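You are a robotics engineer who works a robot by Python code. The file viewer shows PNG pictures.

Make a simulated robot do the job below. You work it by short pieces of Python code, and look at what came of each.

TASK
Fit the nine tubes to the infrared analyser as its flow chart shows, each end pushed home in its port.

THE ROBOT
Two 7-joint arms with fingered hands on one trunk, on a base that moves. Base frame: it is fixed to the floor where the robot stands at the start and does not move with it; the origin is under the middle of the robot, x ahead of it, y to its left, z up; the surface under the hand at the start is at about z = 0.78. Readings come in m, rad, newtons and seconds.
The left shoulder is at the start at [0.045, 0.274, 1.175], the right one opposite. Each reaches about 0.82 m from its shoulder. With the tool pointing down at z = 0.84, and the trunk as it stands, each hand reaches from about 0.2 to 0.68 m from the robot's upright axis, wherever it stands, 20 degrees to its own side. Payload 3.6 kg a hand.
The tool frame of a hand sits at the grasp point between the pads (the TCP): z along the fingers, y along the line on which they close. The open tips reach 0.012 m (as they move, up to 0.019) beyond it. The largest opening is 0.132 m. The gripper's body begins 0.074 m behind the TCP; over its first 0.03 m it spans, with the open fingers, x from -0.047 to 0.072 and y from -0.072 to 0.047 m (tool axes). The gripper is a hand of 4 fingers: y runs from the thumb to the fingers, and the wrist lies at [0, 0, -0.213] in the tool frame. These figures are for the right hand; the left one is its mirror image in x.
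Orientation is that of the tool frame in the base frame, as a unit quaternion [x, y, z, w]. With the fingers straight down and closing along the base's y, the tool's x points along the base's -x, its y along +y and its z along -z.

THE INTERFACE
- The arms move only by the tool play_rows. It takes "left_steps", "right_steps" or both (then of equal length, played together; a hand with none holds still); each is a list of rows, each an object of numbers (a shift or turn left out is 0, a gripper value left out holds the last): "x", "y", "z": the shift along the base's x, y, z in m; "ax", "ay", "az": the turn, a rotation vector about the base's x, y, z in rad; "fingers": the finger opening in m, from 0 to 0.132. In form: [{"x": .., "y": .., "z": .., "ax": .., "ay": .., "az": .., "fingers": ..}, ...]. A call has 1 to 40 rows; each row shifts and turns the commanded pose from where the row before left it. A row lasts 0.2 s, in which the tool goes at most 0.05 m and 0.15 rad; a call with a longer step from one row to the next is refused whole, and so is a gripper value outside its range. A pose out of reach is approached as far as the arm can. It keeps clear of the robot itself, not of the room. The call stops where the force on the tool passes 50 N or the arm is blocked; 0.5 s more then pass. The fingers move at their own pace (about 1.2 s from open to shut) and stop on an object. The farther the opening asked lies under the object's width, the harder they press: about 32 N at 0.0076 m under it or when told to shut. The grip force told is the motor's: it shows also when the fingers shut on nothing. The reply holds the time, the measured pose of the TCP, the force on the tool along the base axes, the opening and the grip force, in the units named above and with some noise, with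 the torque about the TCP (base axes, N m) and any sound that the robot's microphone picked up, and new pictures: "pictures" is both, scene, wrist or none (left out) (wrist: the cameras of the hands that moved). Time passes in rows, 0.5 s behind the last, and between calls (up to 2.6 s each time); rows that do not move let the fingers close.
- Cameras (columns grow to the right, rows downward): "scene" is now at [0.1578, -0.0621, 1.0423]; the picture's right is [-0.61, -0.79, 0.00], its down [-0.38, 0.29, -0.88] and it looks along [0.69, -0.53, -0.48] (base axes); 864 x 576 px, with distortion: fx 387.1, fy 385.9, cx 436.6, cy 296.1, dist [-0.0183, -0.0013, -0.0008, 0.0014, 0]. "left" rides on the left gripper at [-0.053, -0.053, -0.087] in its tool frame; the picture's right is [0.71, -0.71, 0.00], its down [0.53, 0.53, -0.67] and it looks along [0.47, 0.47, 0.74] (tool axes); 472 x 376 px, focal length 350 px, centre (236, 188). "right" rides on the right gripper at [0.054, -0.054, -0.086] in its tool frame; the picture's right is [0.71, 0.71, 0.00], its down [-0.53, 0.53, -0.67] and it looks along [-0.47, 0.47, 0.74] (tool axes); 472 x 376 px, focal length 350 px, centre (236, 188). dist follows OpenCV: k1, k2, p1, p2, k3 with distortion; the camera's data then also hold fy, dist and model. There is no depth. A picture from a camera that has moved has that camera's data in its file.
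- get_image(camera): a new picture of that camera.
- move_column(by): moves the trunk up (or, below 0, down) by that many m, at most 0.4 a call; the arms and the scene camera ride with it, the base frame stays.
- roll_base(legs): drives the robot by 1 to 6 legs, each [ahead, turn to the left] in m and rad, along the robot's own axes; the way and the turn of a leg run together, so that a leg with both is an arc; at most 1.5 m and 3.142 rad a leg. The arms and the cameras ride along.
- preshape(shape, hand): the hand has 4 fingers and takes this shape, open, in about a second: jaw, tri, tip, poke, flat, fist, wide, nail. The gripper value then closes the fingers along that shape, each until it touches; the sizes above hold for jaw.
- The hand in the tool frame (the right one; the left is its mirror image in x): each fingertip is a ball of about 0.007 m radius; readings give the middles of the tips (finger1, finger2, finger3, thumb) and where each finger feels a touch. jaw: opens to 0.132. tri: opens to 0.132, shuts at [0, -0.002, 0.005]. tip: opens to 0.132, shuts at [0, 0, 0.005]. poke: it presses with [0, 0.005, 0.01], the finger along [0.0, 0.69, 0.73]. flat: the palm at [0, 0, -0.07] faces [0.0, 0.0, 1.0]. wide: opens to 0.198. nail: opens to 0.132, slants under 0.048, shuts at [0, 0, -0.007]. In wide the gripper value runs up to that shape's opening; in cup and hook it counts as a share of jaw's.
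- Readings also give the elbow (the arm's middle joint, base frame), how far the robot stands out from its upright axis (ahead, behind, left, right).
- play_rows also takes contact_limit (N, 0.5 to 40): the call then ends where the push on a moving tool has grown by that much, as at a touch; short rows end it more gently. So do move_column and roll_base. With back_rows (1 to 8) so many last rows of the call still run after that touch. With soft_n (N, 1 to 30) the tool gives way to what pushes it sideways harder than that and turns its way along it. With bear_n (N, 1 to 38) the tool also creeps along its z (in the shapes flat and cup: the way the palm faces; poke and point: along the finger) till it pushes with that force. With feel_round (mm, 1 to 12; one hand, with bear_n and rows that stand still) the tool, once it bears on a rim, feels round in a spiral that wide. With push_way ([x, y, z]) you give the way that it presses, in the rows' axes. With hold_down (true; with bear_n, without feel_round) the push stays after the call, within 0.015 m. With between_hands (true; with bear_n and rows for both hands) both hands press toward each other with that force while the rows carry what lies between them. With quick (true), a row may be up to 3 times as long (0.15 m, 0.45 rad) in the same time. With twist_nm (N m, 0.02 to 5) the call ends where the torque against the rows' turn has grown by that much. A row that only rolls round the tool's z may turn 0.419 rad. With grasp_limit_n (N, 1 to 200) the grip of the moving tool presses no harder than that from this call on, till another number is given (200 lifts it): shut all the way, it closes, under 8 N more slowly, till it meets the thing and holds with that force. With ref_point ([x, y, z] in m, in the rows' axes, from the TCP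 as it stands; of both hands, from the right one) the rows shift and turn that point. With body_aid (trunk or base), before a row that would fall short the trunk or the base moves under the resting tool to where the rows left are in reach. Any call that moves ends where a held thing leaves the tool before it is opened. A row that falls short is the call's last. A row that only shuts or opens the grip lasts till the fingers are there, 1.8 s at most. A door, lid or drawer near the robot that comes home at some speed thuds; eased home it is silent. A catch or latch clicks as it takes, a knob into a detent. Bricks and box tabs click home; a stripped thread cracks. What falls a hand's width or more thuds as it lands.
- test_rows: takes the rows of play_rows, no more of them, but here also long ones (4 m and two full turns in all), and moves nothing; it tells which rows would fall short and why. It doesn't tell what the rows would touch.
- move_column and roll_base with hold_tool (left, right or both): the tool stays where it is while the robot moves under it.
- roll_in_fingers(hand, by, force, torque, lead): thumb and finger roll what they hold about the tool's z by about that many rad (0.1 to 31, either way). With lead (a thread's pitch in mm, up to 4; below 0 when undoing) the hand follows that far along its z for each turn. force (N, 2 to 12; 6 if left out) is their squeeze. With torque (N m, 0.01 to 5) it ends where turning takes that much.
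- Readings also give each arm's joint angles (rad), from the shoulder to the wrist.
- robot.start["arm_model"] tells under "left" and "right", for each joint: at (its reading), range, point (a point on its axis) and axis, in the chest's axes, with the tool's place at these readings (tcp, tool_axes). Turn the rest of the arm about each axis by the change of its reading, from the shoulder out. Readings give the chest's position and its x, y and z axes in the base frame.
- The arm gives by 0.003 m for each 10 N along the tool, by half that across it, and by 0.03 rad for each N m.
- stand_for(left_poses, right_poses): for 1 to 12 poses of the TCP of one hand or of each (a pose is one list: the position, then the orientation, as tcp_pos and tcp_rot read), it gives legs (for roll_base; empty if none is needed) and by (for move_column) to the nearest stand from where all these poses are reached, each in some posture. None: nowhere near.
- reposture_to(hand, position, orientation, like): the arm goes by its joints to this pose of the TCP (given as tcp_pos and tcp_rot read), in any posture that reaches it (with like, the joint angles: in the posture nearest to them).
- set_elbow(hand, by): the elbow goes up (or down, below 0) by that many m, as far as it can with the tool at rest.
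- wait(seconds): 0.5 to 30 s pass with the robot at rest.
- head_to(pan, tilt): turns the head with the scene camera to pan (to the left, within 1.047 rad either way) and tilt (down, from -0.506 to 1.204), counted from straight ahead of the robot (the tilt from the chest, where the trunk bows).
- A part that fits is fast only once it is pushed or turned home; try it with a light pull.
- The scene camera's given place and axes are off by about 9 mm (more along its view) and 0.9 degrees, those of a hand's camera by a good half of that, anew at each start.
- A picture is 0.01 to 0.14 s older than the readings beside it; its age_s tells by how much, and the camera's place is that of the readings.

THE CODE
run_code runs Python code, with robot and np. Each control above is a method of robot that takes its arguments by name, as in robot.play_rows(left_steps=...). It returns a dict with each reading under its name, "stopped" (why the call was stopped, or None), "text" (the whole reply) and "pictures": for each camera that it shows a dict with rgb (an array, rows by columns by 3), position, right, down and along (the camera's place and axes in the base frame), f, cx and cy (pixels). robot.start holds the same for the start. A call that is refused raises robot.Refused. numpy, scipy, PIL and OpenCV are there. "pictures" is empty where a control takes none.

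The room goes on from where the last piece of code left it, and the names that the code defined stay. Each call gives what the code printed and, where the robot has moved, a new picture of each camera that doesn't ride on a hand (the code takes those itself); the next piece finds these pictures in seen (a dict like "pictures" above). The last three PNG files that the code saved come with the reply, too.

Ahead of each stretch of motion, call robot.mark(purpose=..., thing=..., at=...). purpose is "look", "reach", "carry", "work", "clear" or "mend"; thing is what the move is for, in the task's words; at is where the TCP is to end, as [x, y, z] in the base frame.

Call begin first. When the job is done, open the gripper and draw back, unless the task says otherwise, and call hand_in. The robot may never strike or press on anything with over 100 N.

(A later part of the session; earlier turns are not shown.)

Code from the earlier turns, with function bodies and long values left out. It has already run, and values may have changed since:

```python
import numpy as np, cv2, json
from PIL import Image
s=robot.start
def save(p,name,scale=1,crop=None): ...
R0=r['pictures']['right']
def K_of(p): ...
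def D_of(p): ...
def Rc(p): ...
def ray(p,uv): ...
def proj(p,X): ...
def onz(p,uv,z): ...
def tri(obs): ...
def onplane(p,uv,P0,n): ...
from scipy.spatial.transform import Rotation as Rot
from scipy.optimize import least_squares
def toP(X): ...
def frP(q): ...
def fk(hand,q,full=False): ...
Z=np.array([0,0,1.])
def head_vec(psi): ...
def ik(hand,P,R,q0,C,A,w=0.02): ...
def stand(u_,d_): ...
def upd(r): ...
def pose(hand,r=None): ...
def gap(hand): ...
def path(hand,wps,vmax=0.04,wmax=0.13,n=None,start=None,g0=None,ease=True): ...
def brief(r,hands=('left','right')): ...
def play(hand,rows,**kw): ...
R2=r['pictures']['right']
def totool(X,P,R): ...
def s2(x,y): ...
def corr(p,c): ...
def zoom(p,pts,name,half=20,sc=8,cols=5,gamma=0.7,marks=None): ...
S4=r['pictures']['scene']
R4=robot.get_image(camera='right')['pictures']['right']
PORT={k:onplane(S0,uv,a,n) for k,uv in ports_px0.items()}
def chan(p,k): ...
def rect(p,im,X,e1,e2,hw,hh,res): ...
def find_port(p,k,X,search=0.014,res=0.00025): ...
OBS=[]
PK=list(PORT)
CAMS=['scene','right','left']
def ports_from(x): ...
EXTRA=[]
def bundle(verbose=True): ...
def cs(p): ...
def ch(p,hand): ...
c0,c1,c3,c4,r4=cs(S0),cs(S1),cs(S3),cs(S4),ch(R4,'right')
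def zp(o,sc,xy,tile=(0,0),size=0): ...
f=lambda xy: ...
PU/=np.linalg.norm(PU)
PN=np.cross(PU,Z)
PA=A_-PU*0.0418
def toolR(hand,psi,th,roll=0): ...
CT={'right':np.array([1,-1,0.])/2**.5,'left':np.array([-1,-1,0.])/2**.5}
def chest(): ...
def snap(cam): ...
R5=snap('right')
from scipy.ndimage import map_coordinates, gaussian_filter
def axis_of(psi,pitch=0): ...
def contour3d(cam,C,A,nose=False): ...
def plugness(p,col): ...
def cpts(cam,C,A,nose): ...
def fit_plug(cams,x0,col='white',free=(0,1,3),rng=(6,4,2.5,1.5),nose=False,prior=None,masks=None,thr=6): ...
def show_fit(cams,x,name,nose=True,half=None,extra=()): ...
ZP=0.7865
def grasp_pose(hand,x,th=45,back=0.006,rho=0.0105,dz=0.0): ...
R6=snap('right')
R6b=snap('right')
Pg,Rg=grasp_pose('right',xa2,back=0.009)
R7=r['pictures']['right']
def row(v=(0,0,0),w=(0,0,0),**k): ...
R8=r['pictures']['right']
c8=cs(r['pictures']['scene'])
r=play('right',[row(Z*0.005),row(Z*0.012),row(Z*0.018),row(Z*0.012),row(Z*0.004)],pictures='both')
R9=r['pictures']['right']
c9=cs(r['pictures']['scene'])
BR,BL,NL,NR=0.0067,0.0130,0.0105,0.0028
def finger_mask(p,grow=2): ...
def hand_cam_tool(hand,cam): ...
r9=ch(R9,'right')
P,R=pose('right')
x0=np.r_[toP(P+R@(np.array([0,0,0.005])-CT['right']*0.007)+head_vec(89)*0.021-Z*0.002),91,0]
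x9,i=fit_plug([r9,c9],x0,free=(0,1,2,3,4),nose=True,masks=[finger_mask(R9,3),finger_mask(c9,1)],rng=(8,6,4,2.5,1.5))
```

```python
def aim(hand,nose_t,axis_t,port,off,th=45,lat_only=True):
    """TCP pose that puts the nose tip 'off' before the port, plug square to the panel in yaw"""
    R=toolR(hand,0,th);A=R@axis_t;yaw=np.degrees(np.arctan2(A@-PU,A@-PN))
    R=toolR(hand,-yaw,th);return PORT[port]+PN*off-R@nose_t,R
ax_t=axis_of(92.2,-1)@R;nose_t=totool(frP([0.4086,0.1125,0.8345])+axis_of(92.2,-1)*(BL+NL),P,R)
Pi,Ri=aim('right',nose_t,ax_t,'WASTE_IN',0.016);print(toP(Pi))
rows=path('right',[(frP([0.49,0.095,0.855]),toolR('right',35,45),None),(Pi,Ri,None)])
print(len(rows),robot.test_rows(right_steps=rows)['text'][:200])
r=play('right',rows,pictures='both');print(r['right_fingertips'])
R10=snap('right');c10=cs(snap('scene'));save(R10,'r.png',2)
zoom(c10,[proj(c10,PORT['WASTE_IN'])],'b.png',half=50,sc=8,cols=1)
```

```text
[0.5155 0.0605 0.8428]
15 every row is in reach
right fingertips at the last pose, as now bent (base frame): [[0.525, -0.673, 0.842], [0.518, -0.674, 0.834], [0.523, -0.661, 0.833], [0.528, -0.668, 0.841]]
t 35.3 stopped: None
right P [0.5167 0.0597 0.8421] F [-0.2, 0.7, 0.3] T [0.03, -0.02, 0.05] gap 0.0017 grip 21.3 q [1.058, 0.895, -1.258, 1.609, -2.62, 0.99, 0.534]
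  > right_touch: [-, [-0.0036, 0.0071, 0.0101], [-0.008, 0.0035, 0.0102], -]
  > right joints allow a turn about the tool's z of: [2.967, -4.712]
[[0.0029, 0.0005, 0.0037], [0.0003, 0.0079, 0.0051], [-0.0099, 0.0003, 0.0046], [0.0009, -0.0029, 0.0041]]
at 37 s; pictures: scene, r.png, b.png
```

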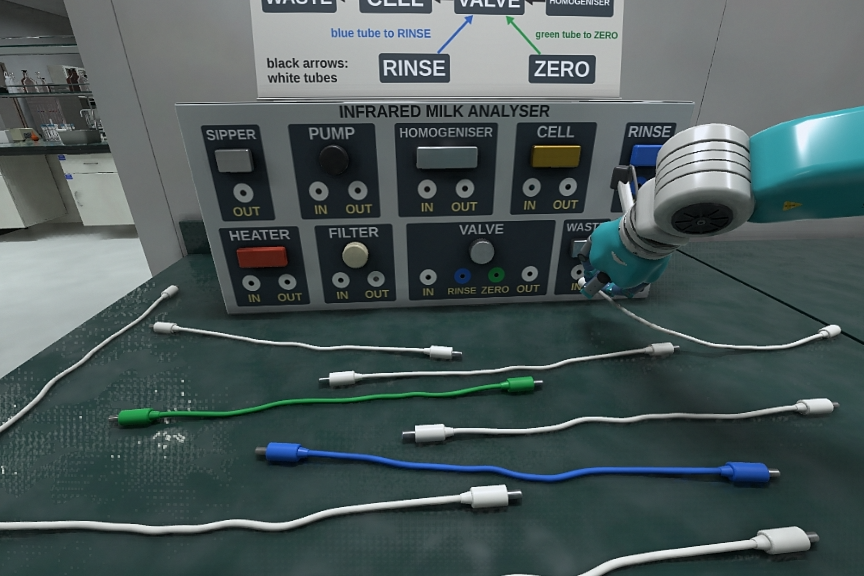

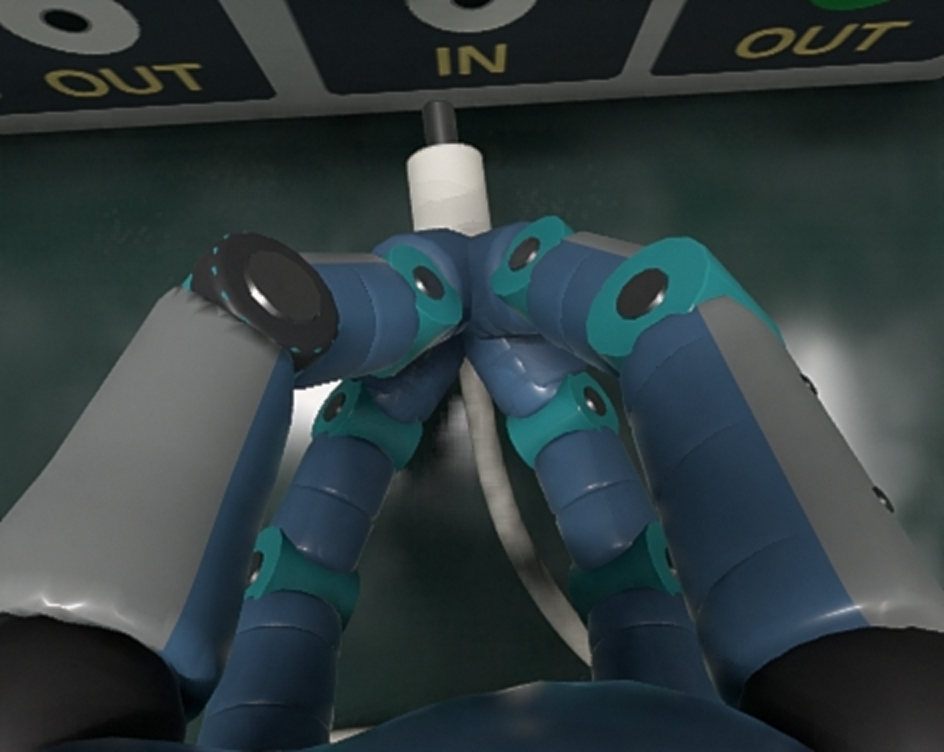

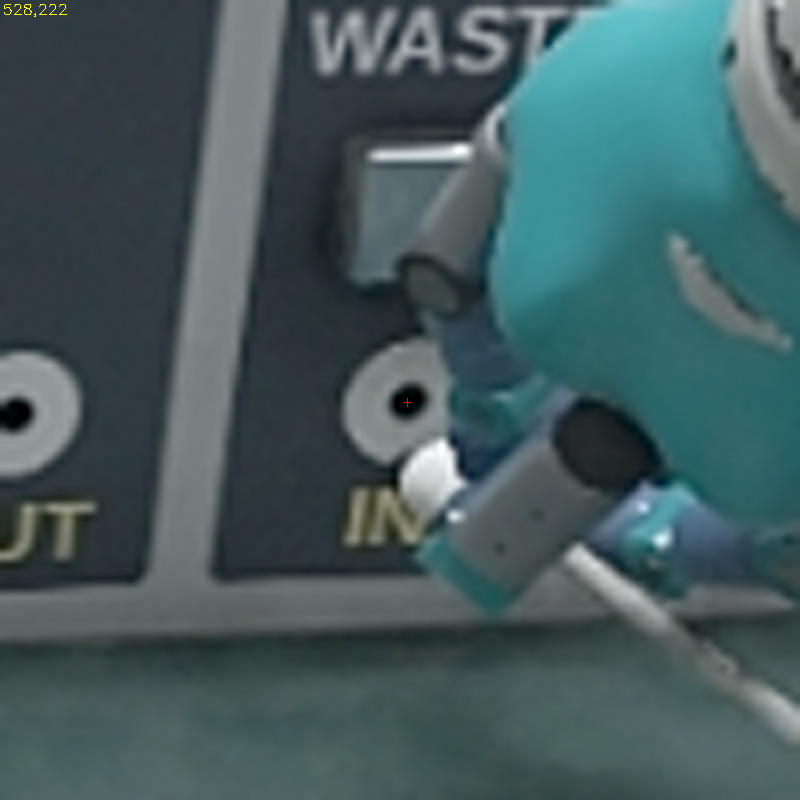

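```python
r10=ch(R10,'right');P,R=pose('right')
for k in('VAL_OUT','WASTE_IN'): print(k,proj(r10,PORT[k]),find_port(r10,k,PORT[k],0.01))
x0=np.r_[toP(P+R@(nose_t-ax_t*(BL+NL))),2,-10];x0[2]-=0.003;print(x0)
for pit in(-5,-15,-25):
    x0[4]=pit
    x10,i=fit_plug([r10,c10],x0,free=(0,1,2,3,4),nose=False,masks=[finger_mask(R10,3),finger_mask(c10,1)],rng=(8,6,4,2.5,1.5));print(x10,i)
show_fit([r10,c10],x10,'a.png',extra=[PORT['WASTE_IN']])
```

```text
VAL_OUT [13.3092 21.4577] (None, 0)
WASTE_IN [216.0879  10.2972] (array([235.7231,  -1.9769]), 0.4408706724643707)
[  0.5161   0.0387   0.8262   2.     -10.    ]
[  0.5166   0.037    0.8295   2.5658 -24.9127] {'n': [18, 5], 'med': 0.29}
[  0.5166   0.0381   0.8336   4.3079 -29.1724] {'n': [18, 7], 'med': 0.22}
[  0.5163   0.0369   0.8284   5.1685 -22.9039] {'n': [17, 10], 'med': 0.29}
at 37 s; pictures: a.png
```

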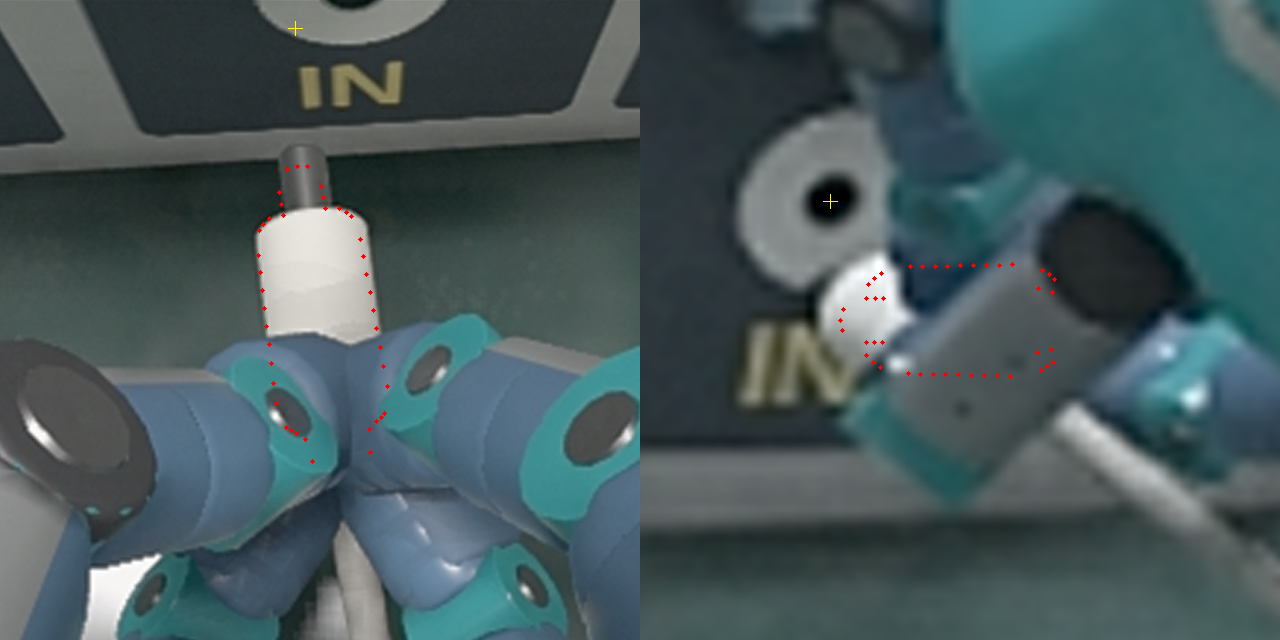

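```python
def camtool(p,P,R): return totool(p['position'],P,R), Rot.from_matrix(R.T@Rc(p)).as_rotvec()
Q=lambda q:Rot.from_quat(q).as_matrix()
for nm,p,P_,q_ in[('R0',R0,s['right_tcp_pos'],s['right_tcp_rot']),('R2',R2,[0.4188,-0.1714,1.0016],[0.349,0.844,0.376,-0.157]),('R6b',R6b,[0.5072,-0.5674,0.8288],[0.908,0.168,0.216,-0.316]),('R7',R7,[0.5066,-0.5731,0.7992],[0.908,0.173,0.217,-0.314]),('R10',R10,r['right_tcp_pos'],r['right_tcp_rot']),('R10r',r['pictures']['right'],r['right_tcp_pos'],r['right_tcp_rot'])]:
    print(nm,*camtool(p,np.array(P_),Q(q_)),toP(p['position']))
for nm,p in[('R6',R6),('R6b',R6b),('R7',R7),('R8',R8),('R9',R9)]: print(nm,toP(p['position']),p['along'],p['right'])
for i in range(3):
    p=snap('right');print(p['position'],p['along'],p['age_s'])
for nm,p,uv in[('R6',R6,(37,70)),('R9',R9,(59,77))]:
    c=ch(p,'right');print(nm,fit_plug([c],np.r_[toP(onz(c,uv,ZP)),-87,0],col='green'))
print(fit_plug([c9],np.r_[toP(onz(c9,(520,385),ZP)),-87,0],col='green'))
```

```text
R0 [ 0.0541 -0.0542 -0.0881] [-0.6944 -0.2871  0.7485] [0.4049 0.4347 1.2987]
R2 [ 0.0554 -0.0549 -0.0872] [-0.6938 -0.2886  0.7499] [0.1829 0.3897 1.0602]
R6b [ 0.055  -0.0545 -0.0872] [-0.6951 -0.2878  0.7488] [0.4343 0.1108 0.9452]
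R7 [ 0.0558 -0.0553 -0.0873] [-0.6931 -0.286   0.7481] [0.4387 0.1099 0.9165]
R10 [ 0.0552 -0.0542 -0.0885] [-0.6929 -0.2854  0.7462] [0.5175 0.0679 0.9594]
R10r [ 0.0557 -0.0544 -0.0886] [-0.6929 -0.2849  0.7485] [0.5177 0.0677 0.9598]
R6 [0.4339 0.1108 0.9444] [ 0.0203  0.0506 -0.9985] [ 0.9136 -0.4066 -0.002 ]
R6b [0.4343 0.1108 0.9452] [ 0.0195  0.0482 -0.9986] [ 0.9137 -0.4063 -0.0018]
R7 [0.4387 0.1099 0.9165] [ 0.0268  0.0448 -0.9986] [ 0.9169 -0.3989  0.0067]
R8 [0.438  0.1111 0.9139] [ 0.0315  0.0512 -0.9981] [ 0.9164 -0.4001  0.0083]
R9 [0.4372 0.1124 0.9628] [ 0.0265  0.0493 -0.9984] [ 0.9167 -0.3996  0.0046]
[ 0.5134 -0.6673  0.9595] [ 0.0524 -0.0219 -0.9984] 0.02
[ 0.5133 -0.6673  0.9595] [ 0.0524 -0.0219 -0.9984] 0.019
[ 0.5133 -0.6673  0.9595] [ 0.0524 -0.0219 -0.9984] 0.034
R6 (array([  0.3766,   0.1964,   0.7865, -86.6595,   0.    ]), {'n': [27], 'med': 0.26})
R9 (array([  0.3769,   0.1968,   0.7865, -87.2042,   0.    ]), {'n': [34], 'med': 0.16})
(array([  0.3756,   0.196 ,   0.7865, -84.1531,   0.    ]), {'n': [34], 'med': 0.38})
at 42 s; pictures: none, as the robot has not moved
```

```python
RR=0.012
def ring_edges(c,k,X,rng=0.004,thr=5):
    im=gaussian_filter(chan(c,k),0.6);H,W=im.shape
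    an=np.linspace(0,2*np.pi,60,endpoint=False);D=np.cos(an)[:,None]*PU+np.sin(an)[:,None]*Z
    t=np.arange(RR-rng,RR+rng,0.0001);Wp=X+D[:,None]*t[None,:,None]
    uv=proj(c,Wp.reshape(-1,3)).reshape(len(an),len(t),2)
    ok=((uv[...,0]>1)&(uv[...,0]<W-2)&(uv[...,1]>1)&(uv[...,1]<H-2))
    val=map_coordinates(im,[uv[...,1],uv[...,0]],order=1,mode='nearest');out=[]
    for j in range(len(an)):
        gr=(val[j,:-8]-val[j,8:])*(ok[j,:-8]&ok[j,8:]);i=gr.argmax()
        if gr[i]<thr or i<3 or i>len(gr)-4 or not ok[j,max(0,i-8):i+16].all(): continue
        w=np.clip(gr-0.6*gr[i],0,None)*(np.abs(np.arange(len(gr))-i)<14);tt=(w@t[4:-4])/w.sum()
        out.append(proj(c,X+D[j]*tt))
    return np.array(out)
def ring_fit(c,k,X,freeR=False):
    X=X.copy()
    for rng in(0.006,0.003,0.002):
        E=ring_edges(c,k,X,rng)
        if len(E)<8: return None,E,None
        Wp=onplane(c,E,X,PN)-X;q=np.c_[Wp@PU,Wp[:,2]]*1e3
        o=least_squares(lambda y:np.hypot(*(q-y[:2]).T)-(y[2] if freeR else RR*1e3),[0,0,RR*1e3],loss='cauchy',f_scale=0.4)
        X=X+(o.x[0]*PU+o.x[1]*Z)*1e-3
    keep=np.abs(o.fun)<0.7
    return X,E[keep],(o.x[2],np.median(np.abs(o.fun)),int(keep.sum()))
for k in('HOM_IN','HOM_OUT','VAL_IN'): print(ring_fit(r4,k,PORT[k],True)[2])
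EDG=[]
for k,uv in(('VAL_OUT',(32.5,9.5)),('WASTE_IN',(236,-3))):
    X,E,inf=ring_fit(r10,k,onplane(r10,uv,PORT[k],PN),True);print(k,toP(X),inf,proj(r10,X))
    OBS.append(('R10',R10,'right',1,k,proj(r10,X)))
TIE={}
def tie(name,raw,cam,x,col):
    c=corr(raw,CC[cam]);x0=np.array(x);xx,i=fit_plug([c],x0,col=col);TIE.setdefault(name,[]).append((raw,cam,proj(c,frP(xx[:3]))));print(name,xx,i)
S9=seen['scene']
for raw,cam in[(R6,'right'),(R9,'right'),(S9,'scene'),(S4,'scene')]: tie('gR',raw,cam,[0.3766,0.1964,ZP,-87,0],'green')
for raw,cam in[(R5,'right'),(R6b,'right'),(R7,'right'),(S4,'scene')]: tie('w7L',raw,cam,[0.4134,0.1090,ZP,88.5,0],'white')
def tie_res(x,Pp):
    res=[]
    for nm,ob in TIE.items():
        cs_=[(corr(raw,x[22+6*CAMS.index(cam):28+6*CAMS.index(cam)]),uv) for raw,cam,uv in ob]
        Xs=np.array([onz(c,uv,ZP) for c,uv in cs_]);res.append(((Xs-Xs.mean(0))[:,:2]/0.0005).ravel())
    return np.concatenate(res)
EXTRA[:]=[tie_res]
bundle();print(tie_res(XB,None)*0.5)
for k in('HEAT_IN','WASTE_IN','ZERO_OUT','CELL_OUT'): print(k,toP(PORT[k]))
```

```text
(np.float64(12.289542937954335), np.float64(0.07411936202727354), 60)
(np.float64(12.28424993600623), np.float64(0.07326690979119554), 60)
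(np.float64(12.293712863108215), np.float64(0.08702906709546365), 60)
VAL_OUT [0.4515 0.     0.8362] (np.float64(11.603670171129808), np.float64(0.062454912362040815), 31) [32.3924  9.4793]
WASTE_IN [0.5224 0.     0.8365] (np.float64(11.45075453490946), np.float64(0.04686720367369901), 27) [235.7065  -2.3005]
gR [  0.3766   0.1964   0.7865 -86.672    0.    ] {'n': [27], 'med': 0.26}
gR [  0.3769   0.1968   0.7865 -87.2304   0.    ] {'n': [34], 'med': 0.17}
gR [  0.3761   0.1944   0.7865 -79.8054   0.    ] {'n': [34], 'med': 0.38}
gR [  0.3756   0.1964   0.7865 -85.9045   0.    ] {'n': [34], 'med': 0.37}
w7L [ 0.4138  0.1085  0.7865 88.0238  0.    ] {'n': [34], 'med': 0.31}
w7L [ 0.413   0.1094  0.7865 88.6151  0.    ] {'n': [31], 'med': 0.47}
w7L [ 0.414   0.1095  0.7865 88.3526  0.    ] {'n': [34], 'med': 0.37}
w7L [ 0.4141  0.1067  0.7865 92.9128  0.    ] {'n': [34], 'med': 0.5}
panel [-0.0017 -0.0004  0.0053  0.003 ] [0.0012 0.0025 0.001  0.0011]
base0 [ 0.0008  0.0006 -0.0005]
scene [ 0.0071  0.0061 -0.0108  0.0095 -0.0072  0.0001] [0.0009 0.0008 0.0009 0.0014 0.0018 0.001 ]
right [-0.0006  0.0054  0.0051 -0.0054  0.0025 -0.0042] [0.0014 0.0014 0.0008 0.0027 0.0023 0.0023]
left [-0.  0. -0.  0.  0. -0.] [0.007 0.007 0.007 0.012 0.012 0.012]
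{'R0': 0.05, 'R10': 0.49, 'R4': 0.16, 'S0': 0.06, 'S1': 0.06, 'S3': 0.08, 'S4': 0.06}
[-0.9441 -0.5255 -1.4406 -0.6285  2.0163 -0.0501  0.3684  1.204  -0.3748 -0.1276 -0.7785  0.8986 -1.2452 -0.0607  2.3986 -0.7103]
HEAT_IN [ 0.0414 -0.0017  0.8285]
WASTE_IN [ 0.5164 -0.0018  0.8285]
ZERO_OUT [ 0.5911 -0.0019  0.8285]
CELL_OUT [ 0.4811 -0.0018  0.9536]
at 42 s; pictures: none, as the robot has not moved
```

```python
EXTRA[:]=[];OBS_R10=[o for o in OBS if o[0]=='R10'];OBS[:]=[o for o in OBS if o[0]!='R10'];bundle(False)
PORTS=dict(PORT)  # scene-consistent layout
TP={nm:np.mean([onz(corr(raw,CC['scene']),uv,ZP) for raw,cam,uv in ob if cam=='scene'],0) for nm,ob in TIE.items()}
X,E1,_=ring_fit(r10,'VAL_OUT',onplane(r10,(32.5,9.5),PORT['VAL_OUT'],PN),True)
X,E2,_=ring_fit(r10,'WASTE_IN',onplane(r10,(236,-3),PORT['VAL_OUT'],PN),True)
def f(y,det=False):
    c=y[:6];sft=y[6:9];D={}
    for v,raw in(('R4',R4),('R10',R10)):
        ob=[o for o in OBS+OBS_R10 if o[0]==v];D[v]=(proj(corr(raw,c),np.array([PORTS[o[4]] for o in ob])+sft)-np.array([o[5] for o in ob])).ravel()/0.5
    for nm,ob in TIE.items():
        D[nm]=np.concatenate([(proj(corr(raw,c),TP[nm]+sft)-uv) for raw,cam,uv in ob if cam=='right'])/1.5
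    D['pr']=np.r_[c/([.007]*3+[.012]*3),sft/0.01]
    return D if det else np.concatenate(list(D.values()))
o=least_squares(f,np.r_[CC['right'],0,0,0],x_scale=1e-3);print(o.x[:6],toP(PA+o.x[6:]));print(f(o.x,True));print(np.sqrt(np.diag(np.linalg.inv(o.jac.T@o.jac))))
cc=corr(R6b,o.x[:6]);P6=np.array([0.5072,-0.5674,0.8288]);Q6=Q([0.908,0.168,0.216,-0.316])
print([proj(cc,P6+Q6@np.array(t))*2 for t in [[0.0188,0.0004,0.005],[-0.0001,0.0189,0.0046],[-0.0193,0.0005,0.0058],[0.0002,-0.0193,0.0053]]])
```

```text
[ 0.0021  0.0141 -0.0007  0.0079 -0.0004  0.    ] [0.004  0.0031 0.0043]
{'R4': array([ 0.708 , -0.3626,  0.4551, -0.7   ,  0.2542, -0.5929,  0.004 ,  0.7612,  0.217 ,  0.6978, -0.0534,  0.1745, -0.2312,  0.0748, -0.9362, -0.5856]), 'R10': array([ 0.5019, -0.0072, -0.7178, -0.1016]), 'gR': array([-1.4289, -0.5345, -0.8418, -0.5936]), 'w7L': array([-0.3052,  1.2082,  1.1165,  1.943 ,  1.2536,  0.0152]), 'pr': array([ 0.2964,  2.0097, -0.1049,  0.6577, -0.0336,  0.0029, -0.4412, -0.2578,  0.4274])}
[0.0004 0.0006 0.0014 0.0023 0.002  0.002  0.0002 0.0003 0.0011]
[array([541.5585, 207.413 ]), array([530.7777, 337.9643]), array([388.1541, 336.3066]), array([372.78  , 202.0723])]
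at 42 s; pictures: none, as the robot has not moved
```

```python
RR=0.01225
CC['right']=np.array([0.0010,0.0095,0.002,0.001,0.001,-0.002])
PORT=dict(PORTS)
def ring3(c,k,X0):
    """3D place of a port from its ring alone"""
    X=X0.copy()
    for it,rng in enumerate((0.006,0.003,0.002,0.002)):
        E=ring_edges(c,k,X,rng)
        if len(E)<10: return None,None
        D=ray(c,E);o_=np.array(c['position'])
        def f(y):
            Y=X+y*1e-3;W=o_+D*(((Y-o_)@PN)/(D@PN))[:,None]-Y
            return np.r_[(np.hypot(W@PU,W[:,2])-RR)*1e3,y*0.02]
        o=least_squares(f,np.zeros(3),loss='cauchy',f_scale=0.5 if it==0 else 0.2);X=X+o.x*1e-3
    return X,(int((np.abs(o.fun[:-3])<0.4).sum()),round(float(np.median(np.abs(o.fun[:-3]))),2))
R11=snap('right');S11=snap('scene');r11=ch(R11,'right');c11=cs(S11)
Xs=[]
for k,uv in(('VAL_OUT',(32.5,9.5)),('WASTE_IN',(236,-3))):
    X,inf=ring3(r11,k,onz(r11,uv,0.829));print(k,toP(X),toP(PORT[k]),inf);Xs.append(X-PORT[k])
def shifted(c,v): q=dict(c);q['position']=np.array(c['position'])+v;return q
r11s=shifted(r11,-np.mean(Xs,0))
for pit in(-5,-15):
    x0=np.r_[toP(onz(r11s,(226,105),0.826)),3,pit]
    x11,i=fit_plug([r11s],x0,free=(0,1,2,3,4),nose=True,masks=[finger_mask(R11,3)],rng=(8,6,4,2.5,1.5));print(x11,i)
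show_fit([r11s,c11],x11,'a.png',extra=[PORT['WASTE_IN']])
```

```text
VAL_OUT [ 0.4471 -0.0001  0.832 ] [0.444  0.0007 0.8309] (31, 0.06)
WASTE_IN [0.5221 0.     0.8325] [0.5187 0.0009 0.8309] (26, 0.05)
[0.5129 0.0448 0.8328 3.628  9.6012] {'n': [22], 'med': 0.15}
[0.5129 0.0449 0.8328 3.6266 9.5106] {'n': [22], 'med': 0.15}
at 45 s; pictures: a.png
```

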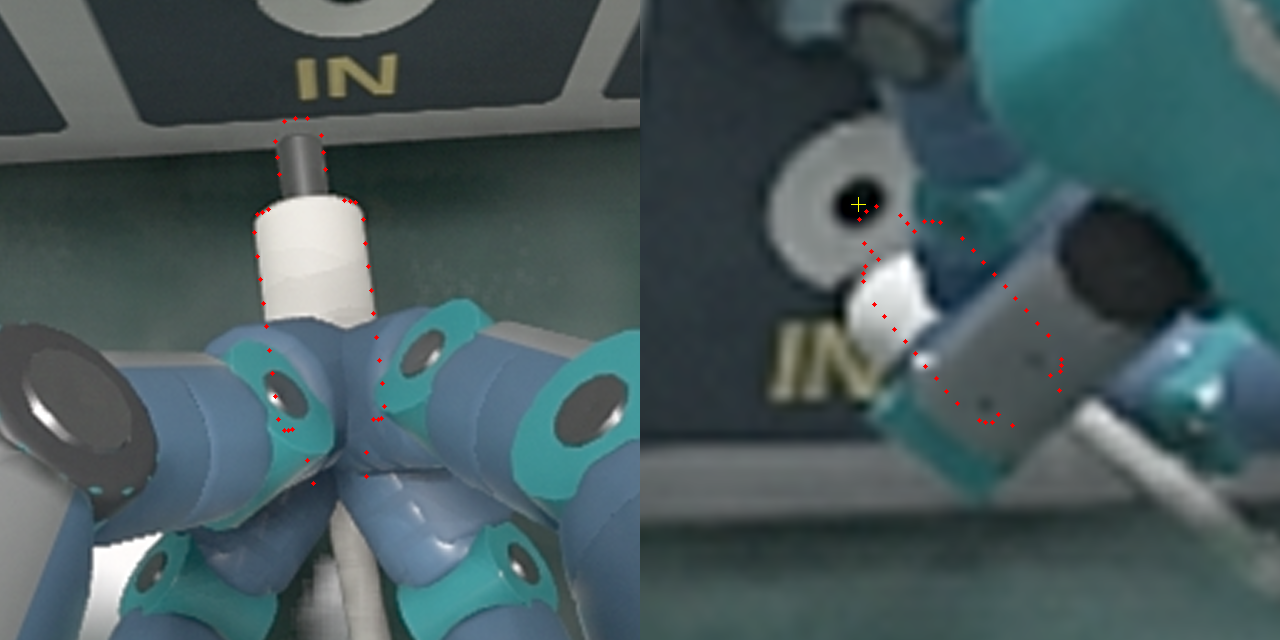

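```python
r7=ch(R7,'right');r5=ch(R5,'right');r6=ch(R6b,'right')
x7,i=fit_plug([r7],np.r_[toP(onz(r7,(230,121),0.7890)),88.5,0]);print(x7,i)
A=head_vec(x7[3]);l=np.cross(Z,A)
im=rect(r7,(255*(R7['rgb']/255.)**0.7).astype(np.uint8),frP(x7[:3]),A,-l,0.03,0.012,0.00005).copy()
for k in range(-30,31,5):
    x=int((k*1e-3+0.03)/0.00005);cv2.line(im,(x,0),(x,20),(255,255,0));cv2.putText(im,str(k),(x-8,36),0,0.45,(255,255,0))
for k in range(-10,11,2):
    y=int((k*1e-3+0.012)/0.00005);cv2.line(im,(0,y),(20,y),(255,255,0));cv2.putText(im,str(k),(22,y+4),0,0.45,(255,255,0))
save(im,'a.png')
def width(c,x):
    A=head_vec(x[3]);l=np.cross(Z,A);pa=rect(c,plugness(c,'white'),frP(x[:3]),l,A,0.011,0.02,0.00005)
    def edges(pr,lo,hi):
        g=np.gradient(gaussian_filter(pr,2));out=[]
        for sg in(1,-1):
            gg=g*sg;i=gg.argmax();w=np.clip(gg-0.6*gg[i],0,None)*(abs(np.arange(len(g))-i)<25);out.append((w@np.arange(len(g)))/w.sum()*0.05)
        return out[1]-out[0]
    return edges(pa[250:550].mean(0),0,0),edges(np.r_[pa[:,112:124].T,pa[:,316:328].T].mean(0),0,0),(c['position'][2]-x[2])
for c,uv in((r5,(316,149)),(r6,(235,147)),(r7,(230,121))):
    x_,i=fit_plug([c],np.r_[toP(onz(c,uv,0.789)),88.5,0]);print(x_,width(c,x_))
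```

```text
[ 0.4184  0.1099  0.789  88.2749  0.    ] {'n': [33], 'med': 0.33}
[ 0.4177  0.1091  0.789  87.803   0.    ] (np.float64(13.050659489421058), np.float64(26.214406248297323), np.float64(0.21350874968774802))
[ 0.4171  0.1099  0.789  88.4719  0.    ] (np.float64(-3.07837783603982), np.float64(-0.9153544132028868), np.float64(0.1537070597687581))
[ 0.4184  0.1099  0.789  88.2749  0.    ] (np.float64(16.284964855599032), np.float64(26.713925174182535), np.float64(0.12501793694549634))
at 45 s; pictures: a.png
```

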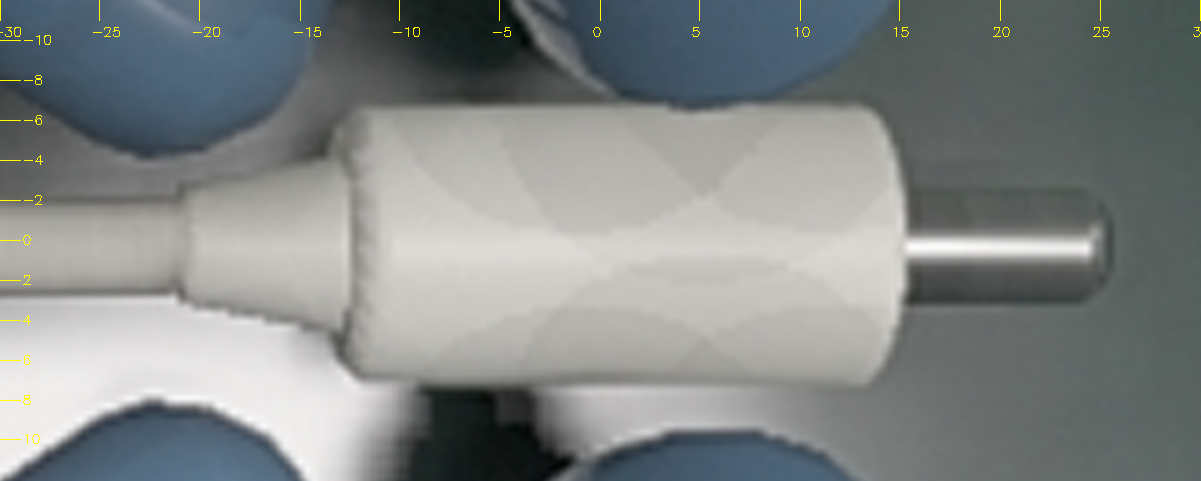

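```python
BR,BL,NL,NR=0.00695,0.013,0.012,0.0029
def contour3d(cam,C,A,nose=False,kinds=False):
    v=np.array(cam['position'])-C;e1=v-(v@A)*A;dist=np.linalg.norm(e1);e1/=dist;e2=np.cross(A,e1)
    out=[]
    def sil(s_,R_,sg,kd):
        c=R_/dist;d=(c*e1+sg*np.sqrt(1-c*c)*e2);out.append((C+A*s_+R_*d,d,kd))
    for sg in(1,-1):
        for s_ in np.linspace(-0.011,0.0118,10): sil(s_,BR,sg,0)
        for s_,R_ in((-0.017,0.0036),(-0.0195,0.0031)): sil(s_,R_,sg,0)
        if nose:
            for s_ in(0.019,0.021,0.023): sil(s_,NR,sg,1)
    # the rim that forms the outline: fixed by the side from which the body's middle is seen
    for end in(1,-1):
        vis=(v-A*BL*end)@A*end>0
        for sg in(1,-1):
            for ang in((8,22,36,48,60) if end>0 else (46,54,62)):
                an=np.radians(ang);rim=BR-(0.0003 if end>0 else 0.0007)
                out.append((C+A*BL*end+rim*((-1 if vis else 1)*np.cos(an)*e1+sg*np.sin(an)*e2),A*end,0))
    if nose:
        vis=(v-A*(BL+NL))@A>0
        for an in(-.7,-.35,0,.35,.7): out.append((C+A*(BL+NL-0.0001)+(NR-0.0011)*((-1 if vis else 1)*np.cos(an)*e1+np.sin(an)*e2),A,1))
    X=np.array([o[0] for o in out]);N=np.array([o[1] for o in out])
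    return (X,N,np.array([o[2] for o in out])) if kinds else (X,N)
def fit_plug(cams,x0,col='white',free=(0,1,3),rng=(6,4,2.5,1.5),nose=False,prior=None,masks=None,thr=5,extra=None):
    x0=np.array(x0,float);x=x0.copy();free=list(free);G=[plugness(c,col) for c in cams];GN=[gaussian_filter(c['rgb'].astype(np.float32).mean(2),0.6) for c in cams]
    sc=np.array([1e-3,1e-3,1e-3,1,1])
    for rg in rng:
        T=[];score=0
        for j,(c,g,gn) in enumerate(zip(cams,G,GN)):
            C=frP(x[:3]);A=axis_of(x[3],x[4]);uv,nn=cpts(c,C,A,nose);kd=contour3d(c,C,A,nose,True)[2]
            k=rg*max(0.5,c['f']/((C-c['position'])@c['along'])/2000)
            t=np.arange(-k-1,k+1.01,0.25);S=uv[:,None]+t[None,:,None]*nn[:,None]
            val=map_coordinates(g,[S[...,1],S[...,0]],order=1,mode='nearest');vn=map_coordinates(gn,[S[...,1],S[...,0]],order=1,mode='nearest')
            gr=np.where(kd[:,None]==0,val[:,:-4]-val[:,4:],np.abs(vn[:,:-4]-vn[:,4:]));tt=t[2:-2]
            i=(gr*np.exp(-0.5*(tt/k/1.2)**2)).argmax(1);pk=gr[np.arange(len(i)),i];off=[]
            for rw,ii in zip(gr,i):
                w=np.clip(rw-0.6*rw[ii],0,None)*(np.abs(tt-tt[ii])<1.3);off.append((w@tt)/max(w.sum(),1e-9))
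            off=np.array(off);ok=(pk>np.where(kd==0,thr,3))&(i>0)&(i<len(tt)-1)
            H,W=g.shape;ok&=(uv[:,0]>2)&(uv[:,0]<W-3)&(uv[:,1]>2)&(uv[:,1]<H-3)
            if masks and masks[j] is not None: ok&=~masks[j][np.clip(uv[:,1].astype(int),0,H-1),np.clip(uv[:,0].astype(int),0,W-1)]
            T.append((uv+off[:,None]*nn,nn,ok));score+=(ok*np.minimum(pk,25)*np.exp(-off**2)).sum()
        def f(y):
            xx=x.copy();xx[free]+=y*sc[free];res=[]
            for c,(tg,nn,ok) in zip(cams,T):
                uv=proj(c,contour3d(c,frP(xx[:3]),axis_of(xx[3],xx[4]),nose)[0]);res.append((((uv-tg)*nn).sum(1))[ok])
            pr=(xx-x0)/(prior if prior is not None else np.array([.02,.02,.02,30,30]))*0.3
            return np.concatenate(res+[pr[free]]+([extra(xx)] if extra else []))
        o=least_squares(f,np.zeros(len(free)),loss='cauchy',f_scale=max(0.4,rg/3));x[free]+=o.x*sc[free]
    return x,dict(n=[int(t[2].sum()) for t in T],med=round(float(np.median(np.abs(o.fun))),2),score=int(score))
def nose_of(x): return toP(frP(x[:3])+axis_of(x[3],x[4])*(BL+NL))
for nm,raw,uv,z_ in(('R7',R7,(230,121),.789),('R8',R8,(231,110),.789),('R9',R9,(228,110),.836)):
    c=ch(raw,'right')
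    for pit in(5,-8):
        x_,i=fit_plug([c],np.r_[toP(onz(c,uv,z_)),89,pit],free=(0,1,2,3,4),nose=True,masks=[finger_mask(raw,3)]);print(nm,x_,i,round(c['position'][2]-x_[2],4))
for pit in(-5,-12,-20):
    x0=np.r_[toP(onz(r11s,(226,107),0.828)),3,pit]
    x_,i=fit_plug([r11s],x0,free=(0,1,2,3,4),nose=True,masks=[finger_mask(R11,3)]);print(x_,i,nose_of(x_),round(r11s['position'][2]-x_[2],4))
    if pit==-12:x11=x_
show_fit([r11s,c11],x11,'a.png',extra=[PORT['WASTE_IN']])
```

```text
R7 [ 0.4159  0.11    0.782  87.9215 -1.5786] {'n': [46], 'med': 0.26, 'score': 692} 0.132
R7 [ 0.4159  0.11    0.782  87.9201 -1.5813] {'n': [46], 'med': 0.26, 'score': 692} 0.132
R8 [ 0.4129  0.11    0.7859 89.3177 -1.6462] {'n': [29], 'med': 0.16, 'score': 478} 0.1255
R8 [ 0.4129  0.11    0.7859 89.26   -1.9525] {'n': [29], 'med': 0.2, 'score': 488} 0.1255
R9 [ 0.4092  0.1133  0.8268 92.0662  3.1439] {'n': [33], 'med': 0.15, 'score': 488} 0.1335
R9 [ 0.4092  0.1133  0.8268 92.0579  3.1495] {'n': [33], 'med': 0.15, 'score': 495} 0.1335
[0.5128 0.0435 0.8298 3.6842 1.7904] {'n': [32], 'med': 0.12, 'score': 668} [0.5112 0.0185 0.8305] 0.1259
[0.5128 0.0435 0.8297 3.6828 1.8084] {'n': [32], 'med': 0.11, 'score': 671} [0.5112 0.0185 0.8305] 0.1259
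[0.5128 0.0435 0.8298 3.6817 1.78  ] {'n': [32], 'med': 0.12, 'score': 668} [0.5112 0.0185 0.8305] 0.1259
at 45 s; pictures: a.png
```

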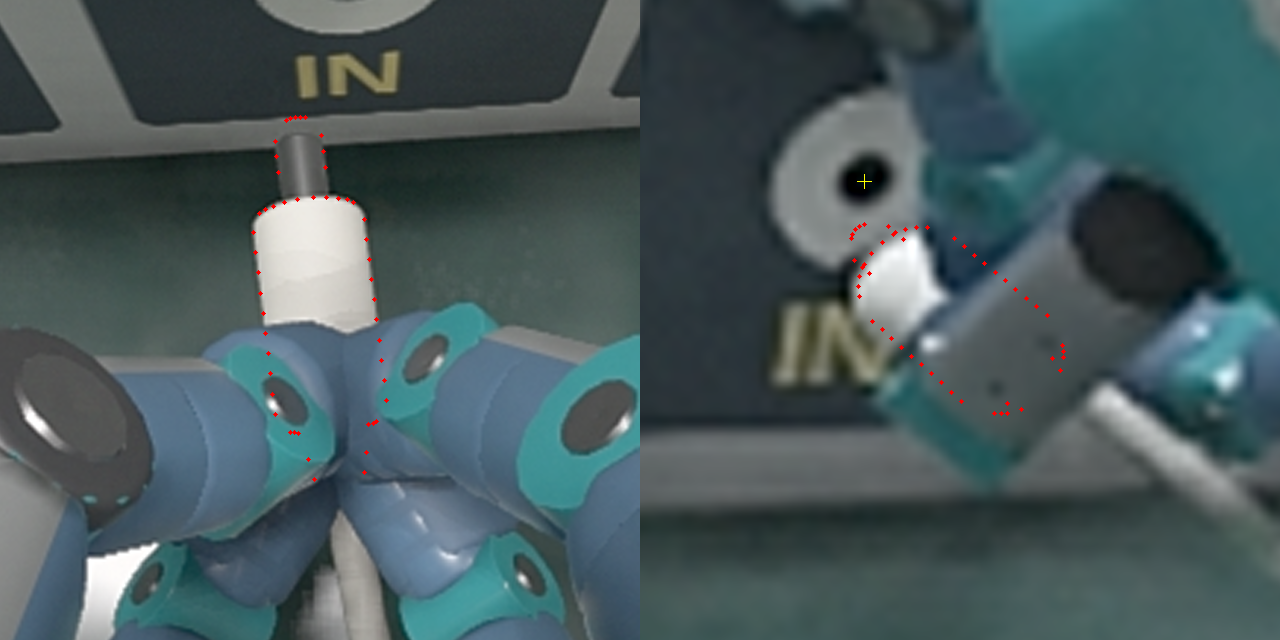

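```python
MOUNT={'right':(np.array([0.0552,-0.0546,-0.0877]),Rot.from_rotvec([-0.6937,-0.2866,0.7484]).as_matrix())}
def tool_from_cam(raw,hand):
    t,Rm=MOUNT[hand];R=Rc(raw)@Rm.T;return np.array(raw['position'])-R@t,R
def about(hand,pivot_rel,dR,dP,n=None,vmax=0.02,wmax=0.08,g=None):
    """turn by dR about the point TCP+pivot_rel and shift that point by dP"""
    P,R=pose(hand);wps=[]
    rv=Rot.from_matrix(dR).as_rotvec()
    for f_ in(1/3,2/3,1):
        Rf=Rot.from_rotvec(rv*f_).as_matrix();wps.append((P+pivot_rel+dP*f_-Rf@pivot_rel,Rf@R,g))
    return path(hand,wps,vmax=vmax,wmax=wmax,n=n)
Pt,Rt=tool_from_cam(R11,'right');Pt=Pt-np.mean(Xs,0)
nose=frP([0.5112,0.0188,0.8266]);A=axis_of(3.7,-13)
dR=Rot.align_vectors([-PN],[A])[0].as_matrix()
rows=about('right',nose-Pt,dR,PORT['WASTE_IN']+PN*0.006-nose);print(len(rows),toP(Pt))
r=play('right',rows,contact_limit=4,pictures='both');print(r['right_fingertips'])
R12=r['pictures']['right'];c12=cs(r['pictures']['scene']);r12=ch(R12,'right')
def duo(hc,sc_,X,name,h1=0.035,h2=0.035,marks1=(),marks2=()):
    tiles=[]
    for c,h,mk in((hc,h1,marks1),(sc_,h2,marks2)):
        m=proj(c,X);hf=h*c['f']/((X-c['position'])@c['along']);sc=320/hf
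        M=np.array([[sc,0,320-m[0]*sc],[0,sc,320-m[1]*sc]]);im=(255*(c['rgb']/255.)**0.7).astype(np.uint8)
        t=cv2.warpAffine(im,M,(640,640),flags=cv2.INTER_CUBIC)
        for Y in mk: cv2.drawMarker(t,tuple(np.round((proj(c,Y)-m)*sc+320).astype(int).tolist()),(255,255,0),0,10)
        tiles.append(t)
    Image.fromarray(np.hstack(tiles)).save(name)
duo(r12,c12,PORT['WASTE_IN']+PN*0.015,'a.png',marks2=[PORT['WASTE_IN']])
```

```text
5 [0.5139 0.0612 0.8413]
t 50.1 stopped: None
right P [0.5209 0.051  0.8394] F [0.4, -0.2, -0.1] T [0.0, -0.01, 0.05] gap 0.002 grip 20.9 q [1.517, 0.826, -2.046, 1.613, -2.859, 0.862, 1.363]
  > right_touch: [-, [-0.0033, 0.0069, 0.0099], [-0.0082, 0.0026, 0.0103], -]
  > right joints allow a turn about the tool's z of: [1.92, -4.538]
[[0.0029, 0.0005, 0.0037], [0.0003, 0.0079, 0.0051], [-0.0099, -0.0002, 0.0037], [0.0009, -0.0029, 0.0041]]
at 50 s; pictures: scene, a.png
```

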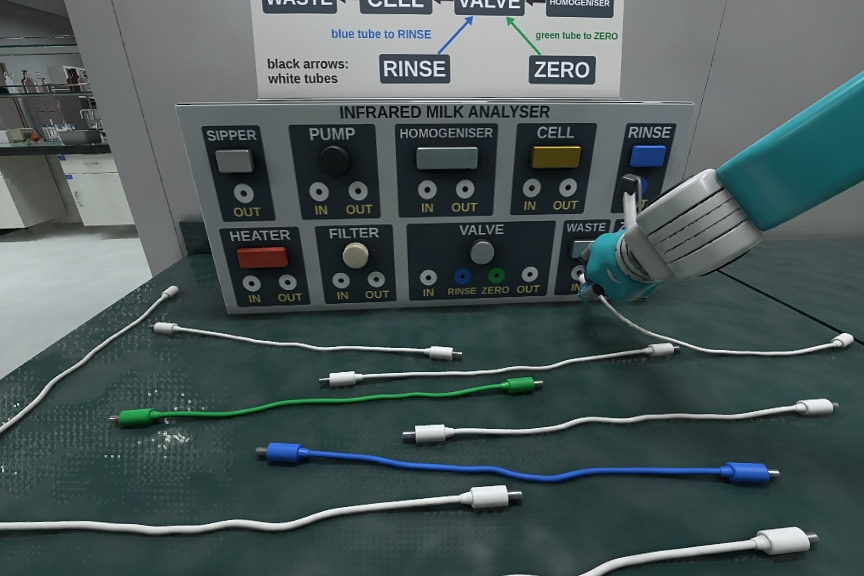

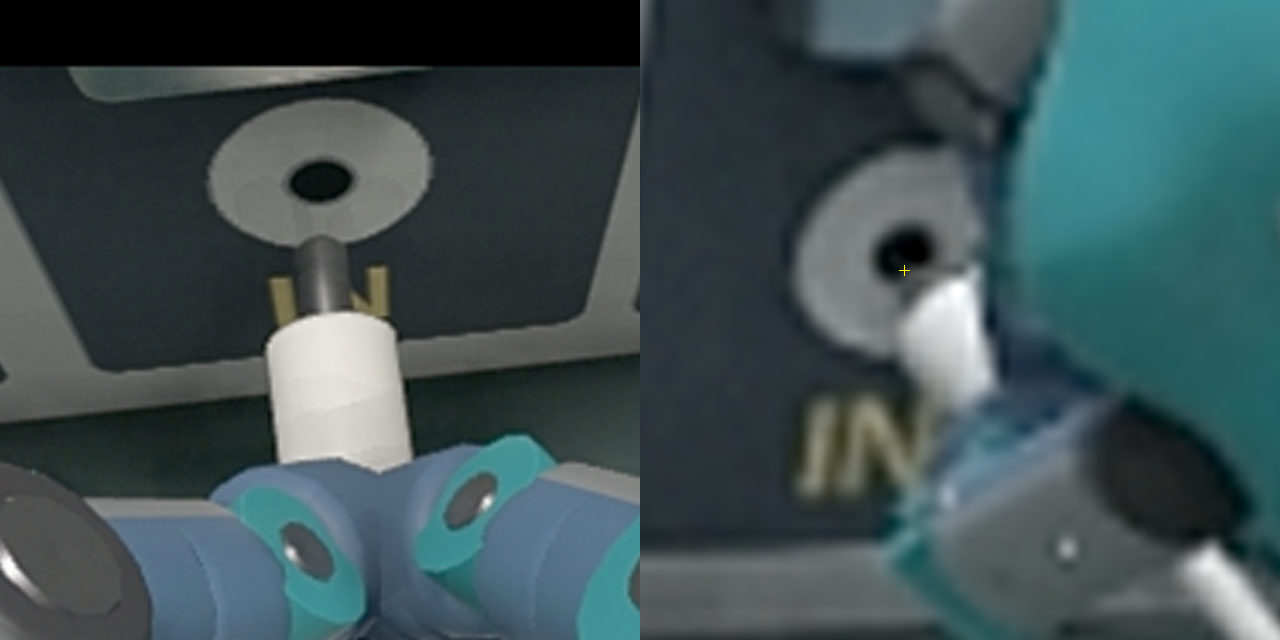

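```python
def reg_hand(raw,hand,k,guess=None):
    c=ch(raw,hand);X0=PORT[k]+OFF.get(hand,np.zeros(3))
    uv,v=find_port(c,k,X0,0.014)
    if guess is not None: X0=onplane(c,guess,X0,PN)
    elif uv is not None and v>0.6: X0=onplane(c,uv,X0,PN)
    X,inf=ring3(c,k,X0)
    if X is None: return None,None,None
    return shifted(c,PORT[k]-X),X-PORT[k],inf
def reg_scene(raw,k):
    c=cs(raw);ds=[]
    for kk in PK:
        uv,v=find_port(c,kk,PORT[kk],0.006)
        if uv is not None and v>0.93: ds.append((np.linalg.norm(PORT[kk]-PORT[k]),onplane(c,uv,PORT[kk],PN)-PORT[kk]))
    ds.sort(key=lambda t:t[0]);d=np.median([t[1] for t in ds[:5]],0) if ds else np.zeros(3)
    return shifted(c,-d),d
OFF={'right':np.mean(Xs,0)}
R12=snap('right');S12=snap('scene')
h,off,inf=reg_hand(R12,'right','WASTE_IN');c,d=reg_scene(S12,'WASTE_IN');print(toP(PA+off),inf,toP(PA+d))
for pit in(5,0,-6):
    x0=np.r_[toP(PORT['WASTE_IN']+PN*0.031),0,pit]
    x_,i=fit_plug([h,c],x0,free=(0,1,2,3,4),nose=True,masks=[finger_mask(R12,3),finger_mask(S12,1)],rng=(5,3,2,1.5));print(x_,i,nose_of(x_)-toP(PORT['WASTE_IN']))
show_fit([h,c],x_,'a.png',extra=[PORT['WASTE_IN']])
```

```text
[ 0.002   0.     -0.0019] (55, 0.04) [ 0.0001  0.     -0.0002]
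[ 0.5173  0.0312  0.828   0.6379 18.3964] {'n': [33, 28], 'med': 0.34, 'score': 950} [-0.0017  0.0066  0.0049]
[ 0.5173  0.0315  0.8284  0.8806 16.5272] {'n': [33, 29], 'med': 0.35, 'score': 973} [-0.0017  0.0067  0.0046]
[ 0.5167  0.0327  0.8305 -6.8235 -2.4623] {'n': [29, 22], 'med': 0.45, 'score': 802} [ 0.001   0.007  -0.0015]
at 50 s; pictures: a.png
```

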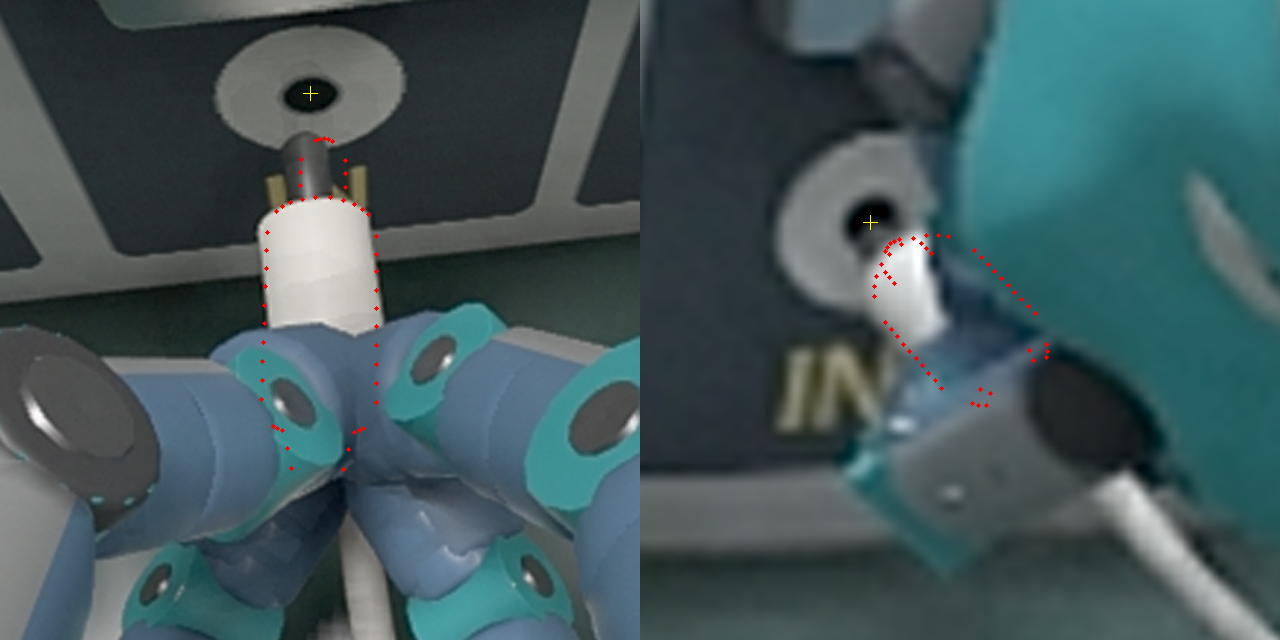

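```python
def tiles_fit(cams,xs,name,sz=320,h=0.022,ahead=0.012):
    rows_=[]
    for c in cams:
        tl=[]
        for x in xs:
            C=frP(x[:3]);A=axis_of(x[3],x[4]);X=frP(xs[0][:3])+axis_of(xs[0][3],xs[0][4])*ahead;m=proj(c,X);hf=h*c['f']/((C-c['position'])@c['along']);sc=sz/2/hf
            M=np.array([[sc,0,sz/2-m[0]*sc],[0,sc,sz/2-m[1]*sc]]);im=(255*(c['rgb']/255.)**0.7).astype(np.uint8)
            t=cv2.warpAffine(im,M,(sz,sz),flags=cv2.INTER_CUBIC)
            for q in proj(c,contour3d(c,C,A,True)[0]): cv2.circle(t,tuple(np.round((q-m)*sc+sz/2).astype(int).tolist()),1,(255,0,0),-1)
            cv2.putText(t,f'{x[4]:.0f}',(3,15),0,0.5,(255,255,0));tl.append(t)
        rows_.append(np.hstack(tl))
    Image.fromarray(np.vstack(rows_)).save(name)
xs=[]
for pit in(-4,2,8,14):
    F=frP([0.5172,0.019,0.8315]);x0=np.r_[toP(F-axis_of(0.5,pit)*BL),0.5,pit]
    x_,i=fit_plug([h,c],x0,free=(0,1,2,3),nose=True,masks=[finger_mask(R12,3),finger_mask(S12,1)],rng=(3,2,1.5));print(x_,i,nose_of(x_)-toP(PORT['WASTE_IN']));xs.append(x_)
tiles_fit([h,c],xs,'a.png',sz=380)
```

```text
[ 0.5173  0.0311  0.8307  0.3382 -4.    ] {'n': [25, 26], 'med': 0.31, 'score': 809} [-0.0016  0.0053 -0.002 ]
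[0.5173 0.0331 0.8309 0.5183 2.    ] {'n': [31, 23], 'med': 0.27, 'score': 994} [-0.0016  0.0073  0.0009]
[0.5173 0.0326 0.8297 0.8063 8.    ] {'n': [30, 26], 'med': 0.26, 'score': 974} [-0.0017  0.007   0.0023]
[ 0.5173  0.032   0.8291  0.4188 14.    ] {'n': [30, 25], 'med': 0.28, 'score': 919} [-0.0016  0.0069  0.0042]
at 50 s; pictures: a.png
```

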